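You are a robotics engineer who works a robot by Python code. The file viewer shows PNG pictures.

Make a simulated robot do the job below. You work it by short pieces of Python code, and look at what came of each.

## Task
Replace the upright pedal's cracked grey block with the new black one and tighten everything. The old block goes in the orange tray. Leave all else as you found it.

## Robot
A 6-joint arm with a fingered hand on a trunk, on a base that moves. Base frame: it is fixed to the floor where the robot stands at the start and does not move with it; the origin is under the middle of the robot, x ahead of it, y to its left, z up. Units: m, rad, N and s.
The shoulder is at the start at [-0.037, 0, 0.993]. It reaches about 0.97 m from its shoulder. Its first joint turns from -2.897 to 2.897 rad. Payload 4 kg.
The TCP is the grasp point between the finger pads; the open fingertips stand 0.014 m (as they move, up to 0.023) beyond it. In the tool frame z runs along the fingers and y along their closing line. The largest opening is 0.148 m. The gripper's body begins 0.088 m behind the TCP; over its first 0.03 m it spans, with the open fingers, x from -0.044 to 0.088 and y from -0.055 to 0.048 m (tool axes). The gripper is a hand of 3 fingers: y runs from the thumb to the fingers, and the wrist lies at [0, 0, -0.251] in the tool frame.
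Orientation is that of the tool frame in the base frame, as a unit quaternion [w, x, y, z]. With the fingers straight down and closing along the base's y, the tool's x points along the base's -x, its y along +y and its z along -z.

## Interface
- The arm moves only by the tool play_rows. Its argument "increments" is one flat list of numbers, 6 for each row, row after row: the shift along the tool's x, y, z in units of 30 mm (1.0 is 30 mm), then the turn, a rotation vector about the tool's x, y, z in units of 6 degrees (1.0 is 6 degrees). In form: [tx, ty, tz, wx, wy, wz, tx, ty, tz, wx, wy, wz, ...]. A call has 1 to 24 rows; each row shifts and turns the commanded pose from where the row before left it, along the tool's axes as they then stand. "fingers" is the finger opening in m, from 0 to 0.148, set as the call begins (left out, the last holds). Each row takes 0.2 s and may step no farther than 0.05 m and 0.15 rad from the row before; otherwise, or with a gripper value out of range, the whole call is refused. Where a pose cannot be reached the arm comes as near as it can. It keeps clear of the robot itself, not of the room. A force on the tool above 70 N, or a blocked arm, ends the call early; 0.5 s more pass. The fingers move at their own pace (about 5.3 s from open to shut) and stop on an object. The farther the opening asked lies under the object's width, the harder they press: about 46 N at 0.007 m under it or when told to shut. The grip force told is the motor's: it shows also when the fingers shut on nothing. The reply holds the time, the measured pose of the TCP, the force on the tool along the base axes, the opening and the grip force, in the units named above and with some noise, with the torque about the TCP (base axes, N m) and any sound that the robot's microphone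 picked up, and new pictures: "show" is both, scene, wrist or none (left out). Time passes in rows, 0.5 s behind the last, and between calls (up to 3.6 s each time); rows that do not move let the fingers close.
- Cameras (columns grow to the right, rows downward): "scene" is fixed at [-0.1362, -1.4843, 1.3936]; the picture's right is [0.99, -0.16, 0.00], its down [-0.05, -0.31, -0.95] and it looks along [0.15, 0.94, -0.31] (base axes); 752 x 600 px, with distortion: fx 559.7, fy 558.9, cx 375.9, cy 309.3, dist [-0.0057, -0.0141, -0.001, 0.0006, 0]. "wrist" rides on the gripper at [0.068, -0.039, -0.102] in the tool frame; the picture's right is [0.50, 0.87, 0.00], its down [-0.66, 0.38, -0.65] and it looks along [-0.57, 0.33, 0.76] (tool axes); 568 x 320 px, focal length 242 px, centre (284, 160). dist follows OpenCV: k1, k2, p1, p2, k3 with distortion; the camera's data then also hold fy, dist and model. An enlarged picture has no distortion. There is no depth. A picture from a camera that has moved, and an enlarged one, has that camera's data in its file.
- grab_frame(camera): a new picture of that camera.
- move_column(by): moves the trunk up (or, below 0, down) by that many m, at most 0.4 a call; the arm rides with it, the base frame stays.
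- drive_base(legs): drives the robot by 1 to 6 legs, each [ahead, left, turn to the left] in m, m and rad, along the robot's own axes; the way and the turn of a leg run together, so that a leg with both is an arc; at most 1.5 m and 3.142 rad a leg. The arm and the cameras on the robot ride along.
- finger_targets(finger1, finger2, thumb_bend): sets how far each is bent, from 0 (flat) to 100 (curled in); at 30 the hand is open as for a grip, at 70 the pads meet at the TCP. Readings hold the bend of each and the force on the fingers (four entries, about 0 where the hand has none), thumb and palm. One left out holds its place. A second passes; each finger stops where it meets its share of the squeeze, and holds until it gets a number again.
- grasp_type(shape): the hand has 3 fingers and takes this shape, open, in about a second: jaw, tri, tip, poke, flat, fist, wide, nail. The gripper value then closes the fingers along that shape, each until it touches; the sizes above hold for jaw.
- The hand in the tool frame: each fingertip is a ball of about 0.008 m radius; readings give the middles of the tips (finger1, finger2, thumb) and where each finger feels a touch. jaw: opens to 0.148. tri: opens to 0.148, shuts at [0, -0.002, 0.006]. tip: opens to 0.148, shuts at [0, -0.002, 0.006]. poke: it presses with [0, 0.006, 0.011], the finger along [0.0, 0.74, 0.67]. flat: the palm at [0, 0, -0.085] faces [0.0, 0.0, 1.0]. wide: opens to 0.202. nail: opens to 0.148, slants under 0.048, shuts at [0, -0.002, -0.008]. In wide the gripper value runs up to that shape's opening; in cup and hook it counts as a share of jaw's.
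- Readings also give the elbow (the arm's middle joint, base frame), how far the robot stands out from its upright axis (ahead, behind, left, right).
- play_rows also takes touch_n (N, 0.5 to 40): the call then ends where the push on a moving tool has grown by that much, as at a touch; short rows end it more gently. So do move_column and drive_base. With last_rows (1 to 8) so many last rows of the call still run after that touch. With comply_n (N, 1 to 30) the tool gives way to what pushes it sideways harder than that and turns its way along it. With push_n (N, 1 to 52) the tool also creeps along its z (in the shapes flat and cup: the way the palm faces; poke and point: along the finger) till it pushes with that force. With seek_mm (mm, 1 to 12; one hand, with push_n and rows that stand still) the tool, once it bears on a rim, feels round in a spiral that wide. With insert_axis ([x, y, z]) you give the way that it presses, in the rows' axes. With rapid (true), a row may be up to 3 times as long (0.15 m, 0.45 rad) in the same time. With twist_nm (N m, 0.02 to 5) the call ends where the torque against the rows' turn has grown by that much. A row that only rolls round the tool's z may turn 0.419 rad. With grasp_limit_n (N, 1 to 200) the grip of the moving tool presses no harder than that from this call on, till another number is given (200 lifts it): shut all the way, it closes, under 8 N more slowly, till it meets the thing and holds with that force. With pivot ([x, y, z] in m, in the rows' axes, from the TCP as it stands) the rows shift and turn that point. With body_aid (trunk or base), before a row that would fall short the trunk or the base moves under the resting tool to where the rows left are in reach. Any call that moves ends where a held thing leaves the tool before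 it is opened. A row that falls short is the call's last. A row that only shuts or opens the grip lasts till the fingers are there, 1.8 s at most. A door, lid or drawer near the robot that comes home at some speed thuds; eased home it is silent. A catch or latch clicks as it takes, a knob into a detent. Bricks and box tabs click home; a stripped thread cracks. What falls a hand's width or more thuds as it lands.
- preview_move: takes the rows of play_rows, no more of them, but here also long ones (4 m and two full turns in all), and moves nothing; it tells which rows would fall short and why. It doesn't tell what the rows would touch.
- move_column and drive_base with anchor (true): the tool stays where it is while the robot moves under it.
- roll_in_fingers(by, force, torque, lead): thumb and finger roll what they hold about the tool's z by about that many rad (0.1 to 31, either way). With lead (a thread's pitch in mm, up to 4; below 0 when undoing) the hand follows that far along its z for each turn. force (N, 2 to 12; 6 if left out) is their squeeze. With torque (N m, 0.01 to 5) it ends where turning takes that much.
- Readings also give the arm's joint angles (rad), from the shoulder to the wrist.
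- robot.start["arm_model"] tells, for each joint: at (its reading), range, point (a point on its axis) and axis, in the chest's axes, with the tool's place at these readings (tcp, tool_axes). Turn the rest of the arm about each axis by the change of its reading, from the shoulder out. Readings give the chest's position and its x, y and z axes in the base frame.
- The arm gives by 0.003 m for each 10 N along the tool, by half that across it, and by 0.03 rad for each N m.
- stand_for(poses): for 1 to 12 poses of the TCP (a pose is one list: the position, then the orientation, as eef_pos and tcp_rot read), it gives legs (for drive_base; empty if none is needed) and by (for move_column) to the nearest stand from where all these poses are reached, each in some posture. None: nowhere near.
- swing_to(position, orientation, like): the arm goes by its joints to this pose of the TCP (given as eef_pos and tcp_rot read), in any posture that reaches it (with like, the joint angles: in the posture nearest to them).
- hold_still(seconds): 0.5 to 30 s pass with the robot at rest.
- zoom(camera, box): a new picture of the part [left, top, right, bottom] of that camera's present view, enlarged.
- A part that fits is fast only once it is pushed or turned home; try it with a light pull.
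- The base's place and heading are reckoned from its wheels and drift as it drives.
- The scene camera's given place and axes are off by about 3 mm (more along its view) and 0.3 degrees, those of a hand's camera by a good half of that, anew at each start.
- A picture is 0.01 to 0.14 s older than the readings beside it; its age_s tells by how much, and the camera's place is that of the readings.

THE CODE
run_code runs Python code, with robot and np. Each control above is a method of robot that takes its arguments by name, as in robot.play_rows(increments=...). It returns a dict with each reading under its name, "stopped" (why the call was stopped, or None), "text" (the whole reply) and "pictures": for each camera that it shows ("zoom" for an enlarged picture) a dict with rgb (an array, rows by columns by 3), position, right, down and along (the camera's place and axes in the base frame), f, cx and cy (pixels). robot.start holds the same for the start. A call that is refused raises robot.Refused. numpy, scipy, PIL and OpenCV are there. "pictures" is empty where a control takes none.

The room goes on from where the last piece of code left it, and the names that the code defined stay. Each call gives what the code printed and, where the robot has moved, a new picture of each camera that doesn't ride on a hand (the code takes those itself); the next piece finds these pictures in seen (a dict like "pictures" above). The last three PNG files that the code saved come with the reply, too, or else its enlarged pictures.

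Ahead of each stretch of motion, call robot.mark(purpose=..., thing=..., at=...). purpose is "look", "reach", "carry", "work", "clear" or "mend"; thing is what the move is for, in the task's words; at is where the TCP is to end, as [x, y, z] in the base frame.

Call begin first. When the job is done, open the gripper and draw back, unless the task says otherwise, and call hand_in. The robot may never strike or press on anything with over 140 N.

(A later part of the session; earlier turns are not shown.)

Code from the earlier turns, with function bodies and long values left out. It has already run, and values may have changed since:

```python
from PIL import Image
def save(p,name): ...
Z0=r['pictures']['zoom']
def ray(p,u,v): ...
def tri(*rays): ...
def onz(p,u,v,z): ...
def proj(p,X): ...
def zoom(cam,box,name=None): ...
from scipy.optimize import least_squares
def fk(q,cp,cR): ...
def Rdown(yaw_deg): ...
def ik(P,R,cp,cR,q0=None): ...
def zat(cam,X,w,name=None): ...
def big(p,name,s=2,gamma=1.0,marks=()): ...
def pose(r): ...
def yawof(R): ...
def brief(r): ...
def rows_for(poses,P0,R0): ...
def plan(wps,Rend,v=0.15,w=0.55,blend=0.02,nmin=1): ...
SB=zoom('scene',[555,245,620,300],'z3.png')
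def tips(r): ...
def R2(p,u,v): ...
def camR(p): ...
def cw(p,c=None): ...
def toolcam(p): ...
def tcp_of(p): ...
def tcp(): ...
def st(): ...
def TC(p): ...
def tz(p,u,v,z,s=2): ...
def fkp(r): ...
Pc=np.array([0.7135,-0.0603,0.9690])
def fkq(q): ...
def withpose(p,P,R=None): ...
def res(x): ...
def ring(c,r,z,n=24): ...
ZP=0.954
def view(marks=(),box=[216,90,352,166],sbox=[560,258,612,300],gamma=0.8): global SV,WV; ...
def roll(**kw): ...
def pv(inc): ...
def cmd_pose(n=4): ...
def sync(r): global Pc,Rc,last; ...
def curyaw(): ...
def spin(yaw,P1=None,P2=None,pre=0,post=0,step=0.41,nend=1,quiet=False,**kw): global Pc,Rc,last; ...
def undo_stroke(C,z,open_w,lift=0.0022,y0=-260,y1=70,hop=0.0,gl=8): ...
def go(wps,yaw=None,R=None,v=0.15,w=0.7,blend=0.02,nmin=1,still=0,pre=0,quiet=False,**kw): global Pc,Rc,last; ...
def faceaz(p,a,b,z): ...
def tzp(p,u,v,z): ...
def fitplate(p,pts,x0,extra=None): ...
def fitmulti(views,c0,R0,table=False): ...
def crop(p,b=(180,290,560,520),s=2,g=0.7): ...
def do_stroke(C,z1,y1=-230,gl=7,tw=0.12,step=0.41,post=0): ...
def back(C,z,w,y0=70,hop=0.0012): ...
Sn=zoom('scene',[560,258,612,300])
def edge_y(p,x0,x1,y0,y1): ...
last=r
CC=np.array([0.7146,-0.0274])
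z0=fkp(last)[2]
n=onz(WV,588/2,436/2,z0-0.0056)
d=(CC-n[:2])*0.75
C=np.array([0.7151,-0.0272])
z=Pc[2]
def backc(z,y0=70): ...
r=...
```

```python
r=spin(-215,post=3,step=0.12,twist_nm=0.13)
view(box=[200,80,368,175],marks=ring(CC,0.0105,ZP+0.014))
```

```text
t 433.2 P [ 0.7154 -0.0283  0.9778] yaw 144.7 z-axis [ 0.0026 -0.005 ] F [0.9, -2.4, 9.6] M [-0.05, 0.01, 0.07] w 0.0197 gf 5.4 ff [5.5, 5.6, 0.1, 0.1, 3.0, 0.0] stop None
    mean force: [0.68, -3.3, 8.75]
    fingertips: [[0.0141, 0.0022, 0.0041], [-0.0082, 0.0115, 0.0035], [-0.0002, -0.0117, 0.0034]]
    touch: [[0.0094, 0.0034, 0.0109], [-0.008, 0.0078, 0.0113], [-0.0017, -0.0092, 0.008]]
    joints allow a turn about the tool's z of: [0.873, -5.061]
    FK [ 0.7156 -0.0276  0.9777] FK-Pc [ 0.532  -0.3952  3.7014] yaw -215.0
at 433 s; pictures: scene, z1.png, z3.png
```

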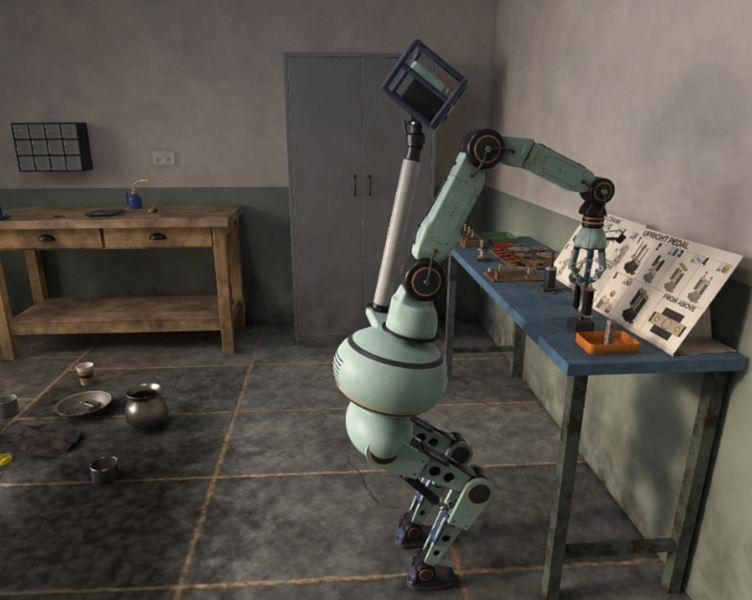

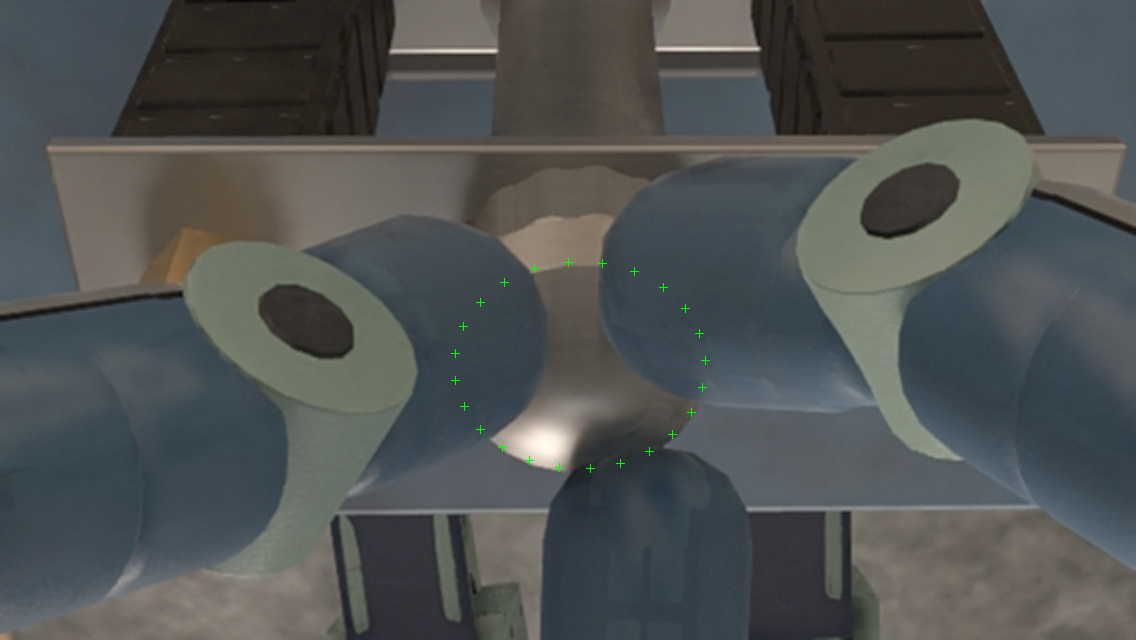

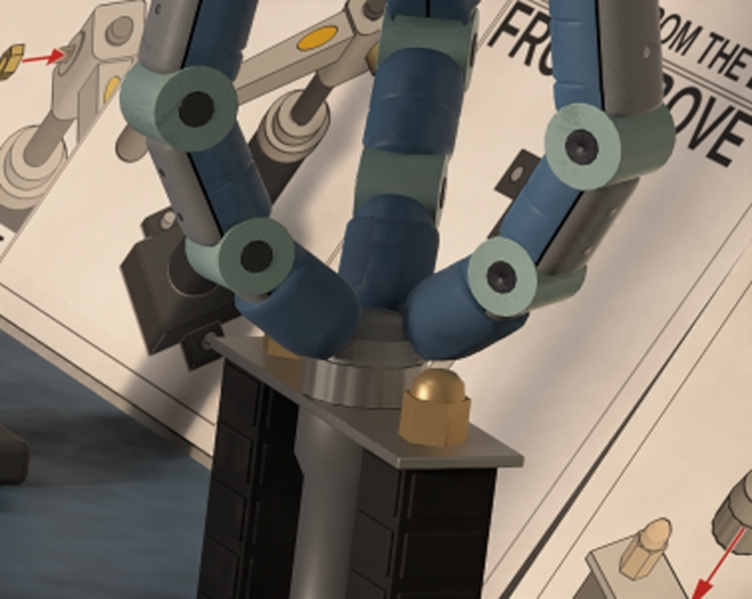

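```python
robot.mark(purpose='clear',thing="dust cap",at=[0.71,-0.029,1.0])
go([[*C,0.988],[0.7098,-0.0293,1.0]],yaw=-215,pre=3,v=0.05,blend=0.008,fingers=0.06)
SBn=zoom('scene',[555,245,620,300]);Zn=zoom('scene',[545,272,620,337])
for nm,a,b,box,sc in [('cap Z0',Z0,Zn,(392,408,61,76),3.0),('cap SB',SB,SBn,(346,364,371,381),3.6),('far Z0',Z0,Zn,(351,362,46,62),3.0),('far SB',SB,SBn,(292,302,351,365),3.6),('near Z0',Z0,Zn,(441,453,100,116),3.0),('near SB',SB,SBn,(402,414,414,430),3.6)]:
    ya,yb_=edge_y(a,*box),edge_y(b,*box);print(nm,round(ya,2),round(yb_,2),'now lower by mm %.3f'%((yb_-ya)/sc))
Image.fromarray(np.vstack([np.hstack([crop(Z0,(290,35,510,185),3),crop(Zn,(290,35,510,185),3)]),np.hstack([crop(SB,(250,340,470,500),3),crop(SBn,(250,340,470,500),3)])])).save('c.png')
view(box=[205,40,365,150],sbox=None)
```

```text
t 436.4 P [ 0.711  -0.0296  0.9983] yaw 144.6 z-axis [ 0.0026 -0.005 ] F [0.1, -0.1, 0.4] M [0.03, -0.02, 0.01] w 0.0595 gf 0.0 ff [0.0, 0.1, 0.0, 0.0, 0.0, 0.0] stop None
    fingertips: [[0.0324, 0.0194, 0.0057], [-0.0324, 0.0193, 0.0059], [0.0004, -0.0384, 0.0059]]
    joints allow a turn about the tool's z of: [0.873, -5.061]
    FK [ 0.7107 -0.0295  0.9993] FK-Pc [ 0.8895 -0.215  -0.6693]
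cap Z0 68.48 68.7 now lower by mm 0.075
cap SB 375.15 375.19 now lower by mm 0.012
far Z0 53.67 53.84 now lower by mm 0.057
far SB 357.54 357.72 now lower by mm 0.050
near Z0 108.2 108.43 now lower by mm 0.077
near SB 422.19 422.24 now lower by mm 0.013
at 436 s; pictures: scene, c.png, z1.png
```

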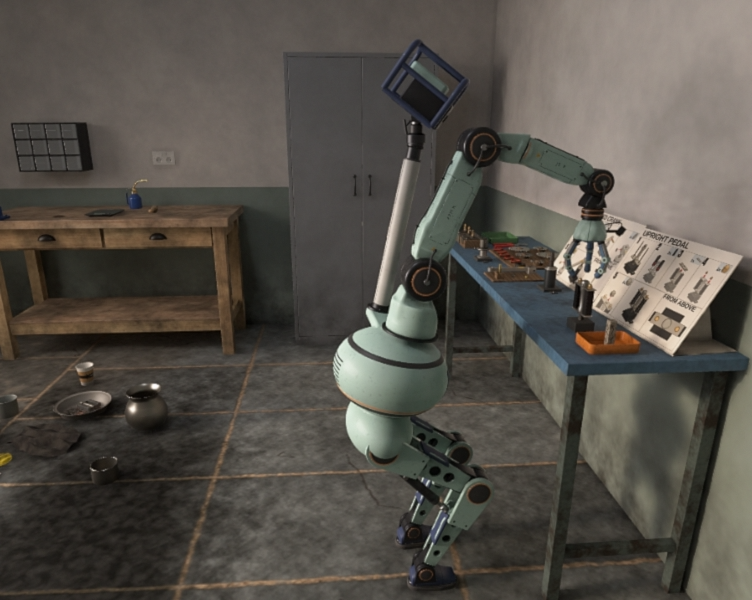

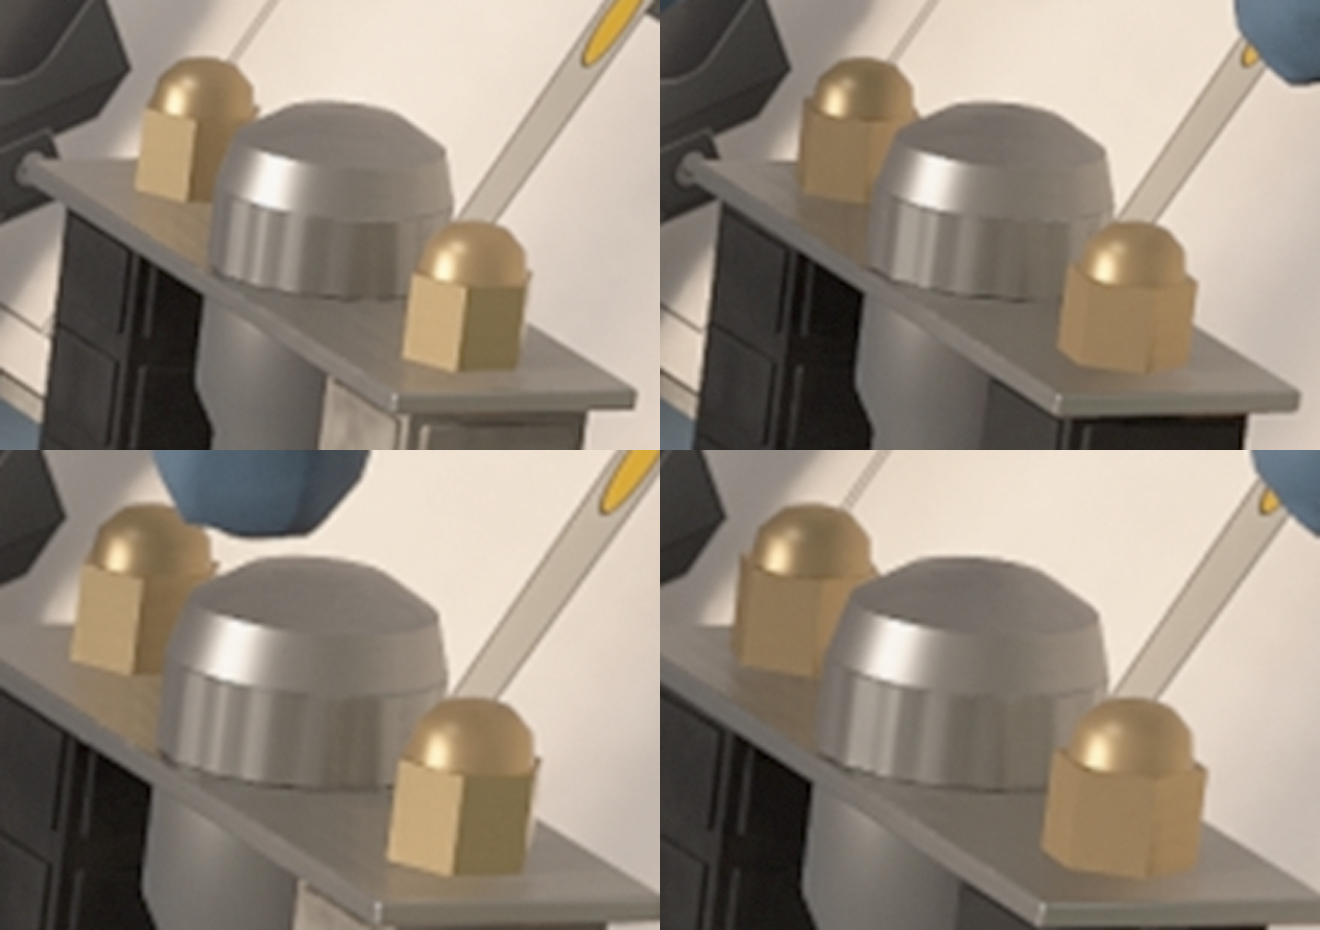

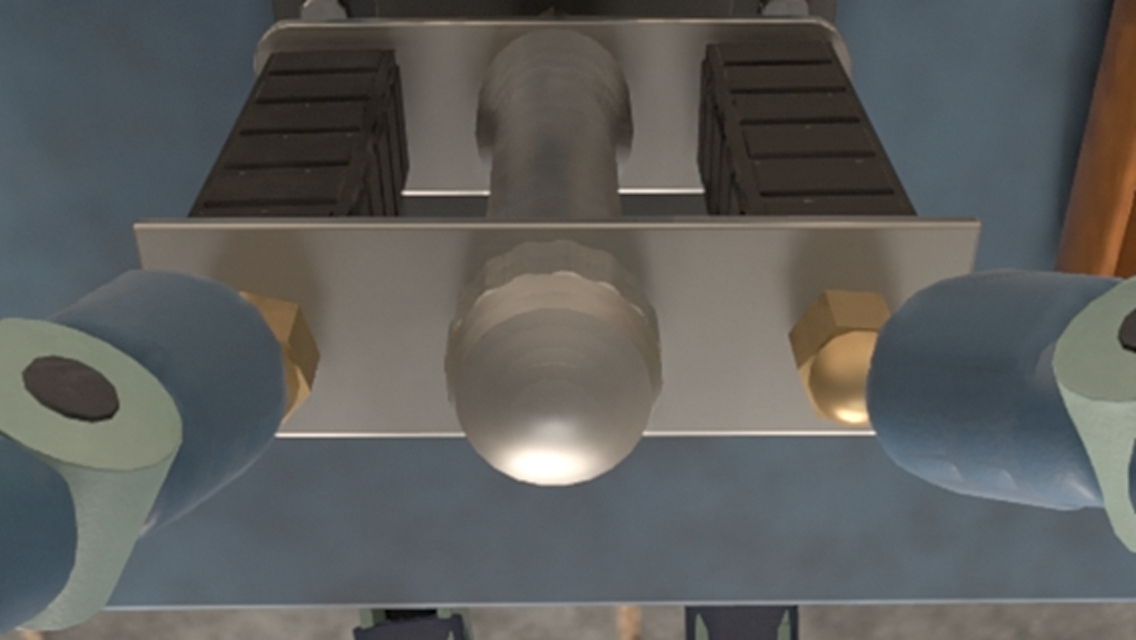

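```python
from scipy.ndimage import shift as ndshift, gaussian_filter
def avg(box,n=6): return np.mean([np.asarray(zoom('scene',box)['rgb']).astype(float) for _ in range(n)],0)
def reg(A,B,b):
    x0,x1,y0,y1=b;m=6
    a=gaussian_filter(A[...,2],0.7)[y0:y1,x0:x1];Bb=gaussian_filter(B[...,2],0.7)[y0-m:y1+m,x0-m:x1+m]
    def f(p): return (p[1]*ndshift(Bb,(-p[0],0),order=3,mode='nearest')[m:-m,m:-m]+p[2]-a).ravel()
    return least_squares(f,[0.01,1,0],diff_step=None).x[0]
ZA=avg([545,272,620,337]);SA=avg([555,245,620,300])
A0=np.asarray(Z0['rgb']).astype(float);S0=np.asarray(SB['rgb']).astype(float)
for nm,b in [('cap',(385,415,63,75)),('far',(348,365,48,60)),('near',(439,455,103,114)),('ref base top',(250,320,405,417)),('ref tray',(450,600,540,552)),('ref 5',(670,700,8,50)),('ref drawing cap',(650,675,164,177))]:
    print('Z0',nm,'%.3f mm'%(reg(A0,ZA,b)/3.0))
for nm,b in [('cap',(340,372,371,382)),('far',(290,303,352,365)),('near',(399,417,417,428)),('ref drawing cap',(645,675,488,502)),('ref 5',(670,710,290,350)),('ref drawing',(170,200,312,340))]:
    print('SB',nm,'%.3f mm'%(reg(S0,SA,b)/3.6))
print(faceaz(WV,(826,290),(884,291),ZP),faceaz(WV,(244,292),(299,304),ZP))
```

```text
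Z0 cap 0.057 mm
Z0 far 0.067 mm
Z0 near 0.017 mm
Z0 ref base top -0.018 mm
Z0 ref tray 0.008 mm
Z0 ref 5 0.000 mm
Z0 ref drawing cap -0.000 mm
SB cap 0.028 mm
SB far 0.033 mm
SB near 0.019 mm
SB ref drawing cap 0.002 mm
SB ref 5 0.000 mm
SB ref drawing 0.403 mm
(np.float64(-6.617353125805678), np.float64(0.006484564298083251)) (np.float64(-18.98821436512361), np.float64(0.006116861965371749))
at 436 s; pictures: 610_zoom.png, 611_zoom.png, 612_zoom.png
```

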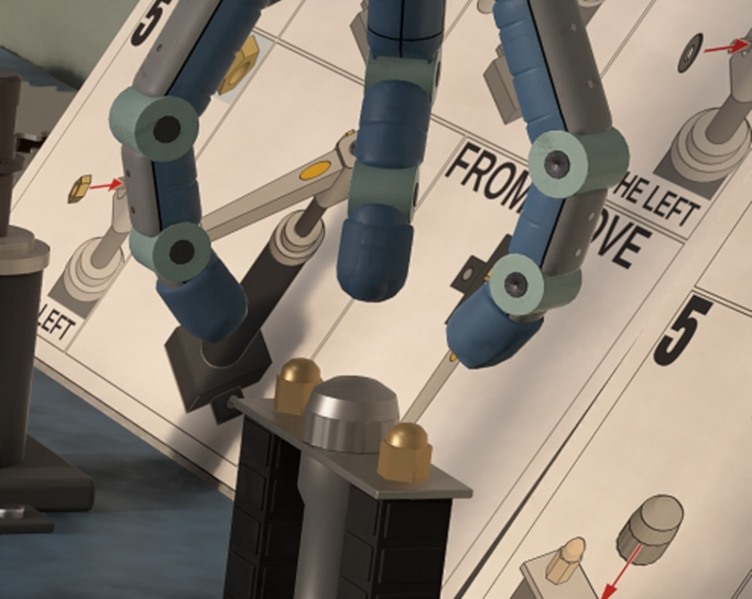

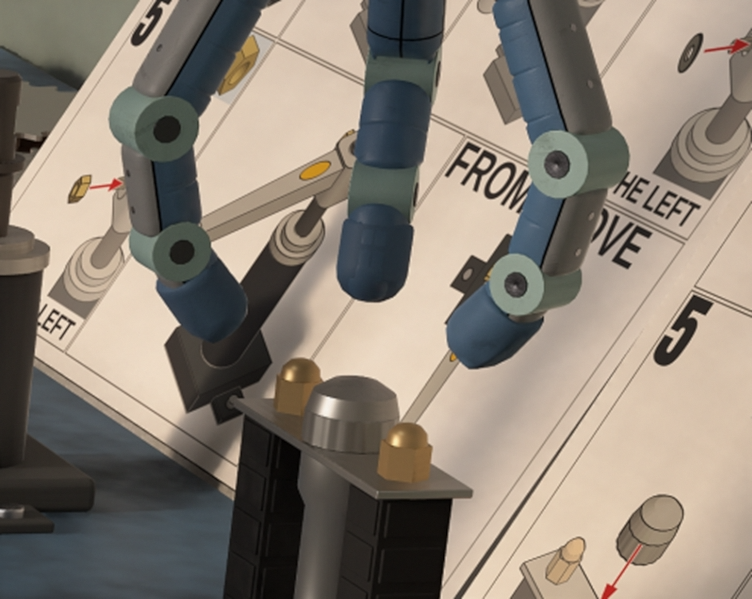

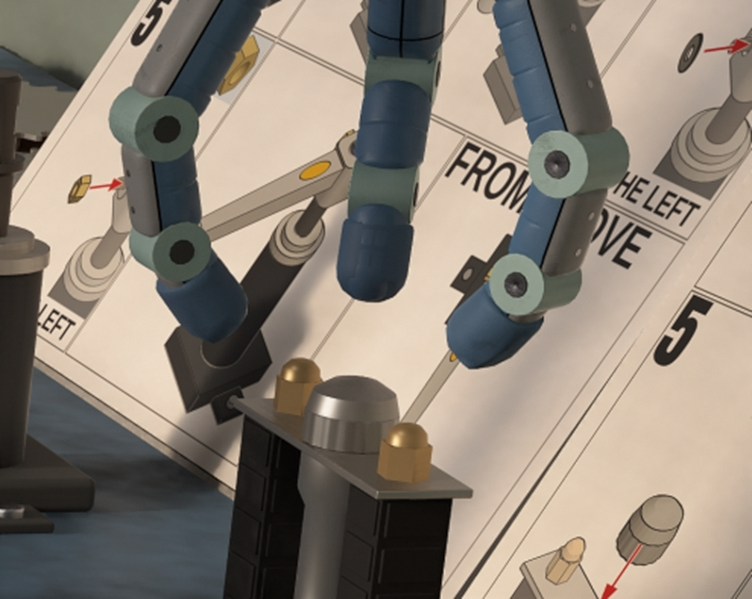

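```python
robot.mark(purpose='clear',thing="upright pedal",at=[0.6,-0.02,1.09])
go([[0.705,-0.029,1.04],[0.6,-0.02,1.09]],v=0.08,blend=0.03,fingers=0.148)
Sf=zoom('scene',[560,258,612,300])
Image.fromarray(np.hstack([crop(Sn,(385,355,485,455),5),crop(Sf,(385,355,485,455),5)])).save('c.png')
zoom('scene',[510,250,650,370],'z2.png');zoom('scene',[440,200,570,300],'z3.png');
```

```text
t 439.5 P [ 0.5995 -0.0197  1.0888] yaw 144.7 z-axis [ 0.0026 -0.005 ] F [0.9, -0.8, -0.9] M [0.01, 0.03, 0.01] w 0.1483 gf 0.0 ff [0.0, 0.0, 0.0, 0.1, 0.0, 0.0] stop None
    fingertips: [[0.071, 0.041, 0.0066], [-0.0711, 0.0412, 0.0061], [0.0, -0.0818, 0.0056]]
    joints allow a turn about the tool's z of: [0.873, -5.061]
    FK [ 0.6002 -0.0205  1.0892] FK-Pc [ 0.2176 -0.4773 -0.7524]
at 439 s; pictures: scene, c.png, z2.png, z3.png
```

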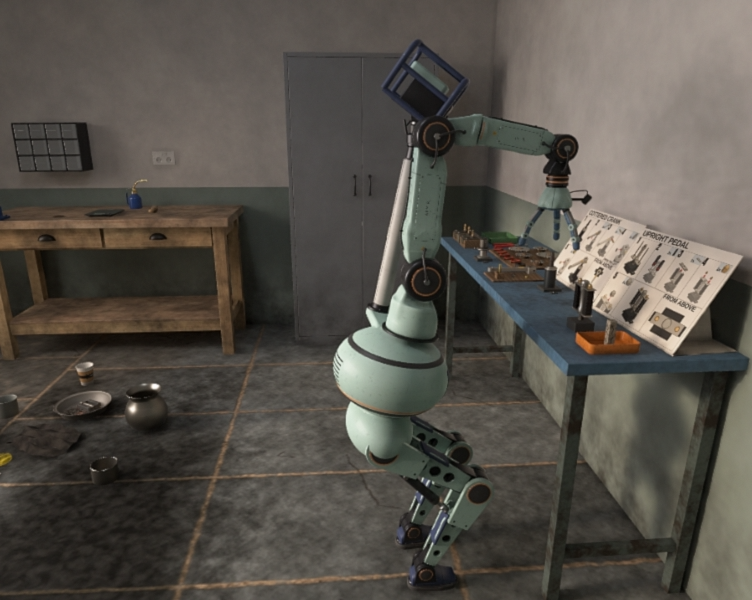

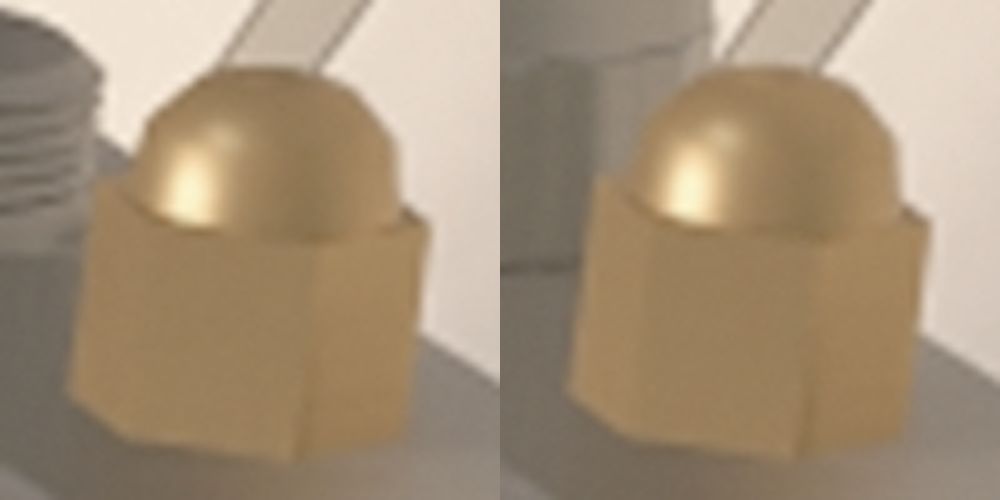

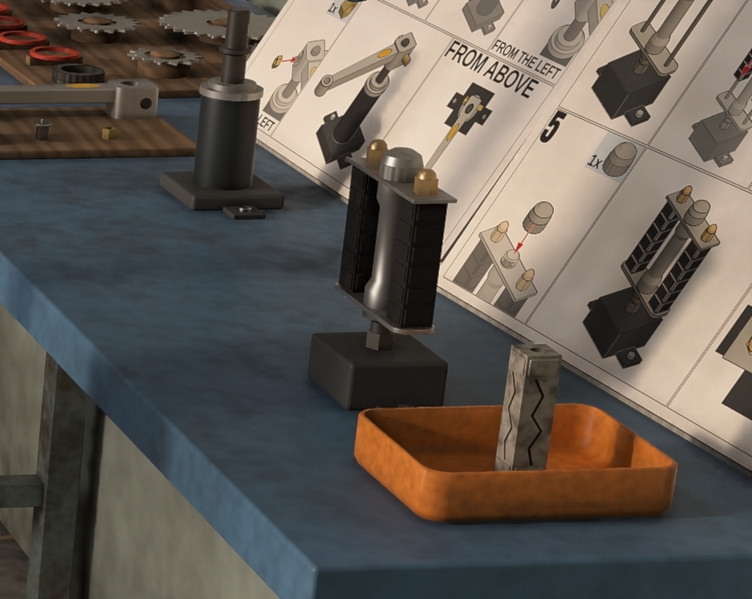

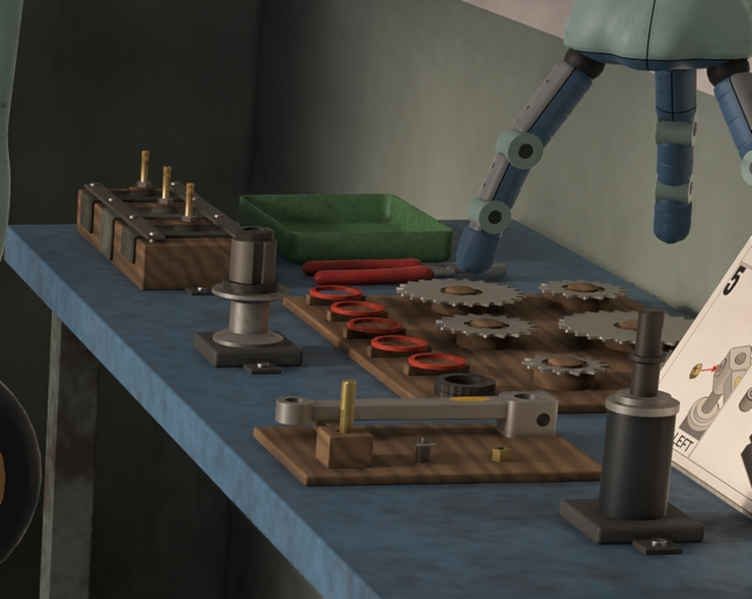

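Request:
hand_in()

```text
Handed in.
```

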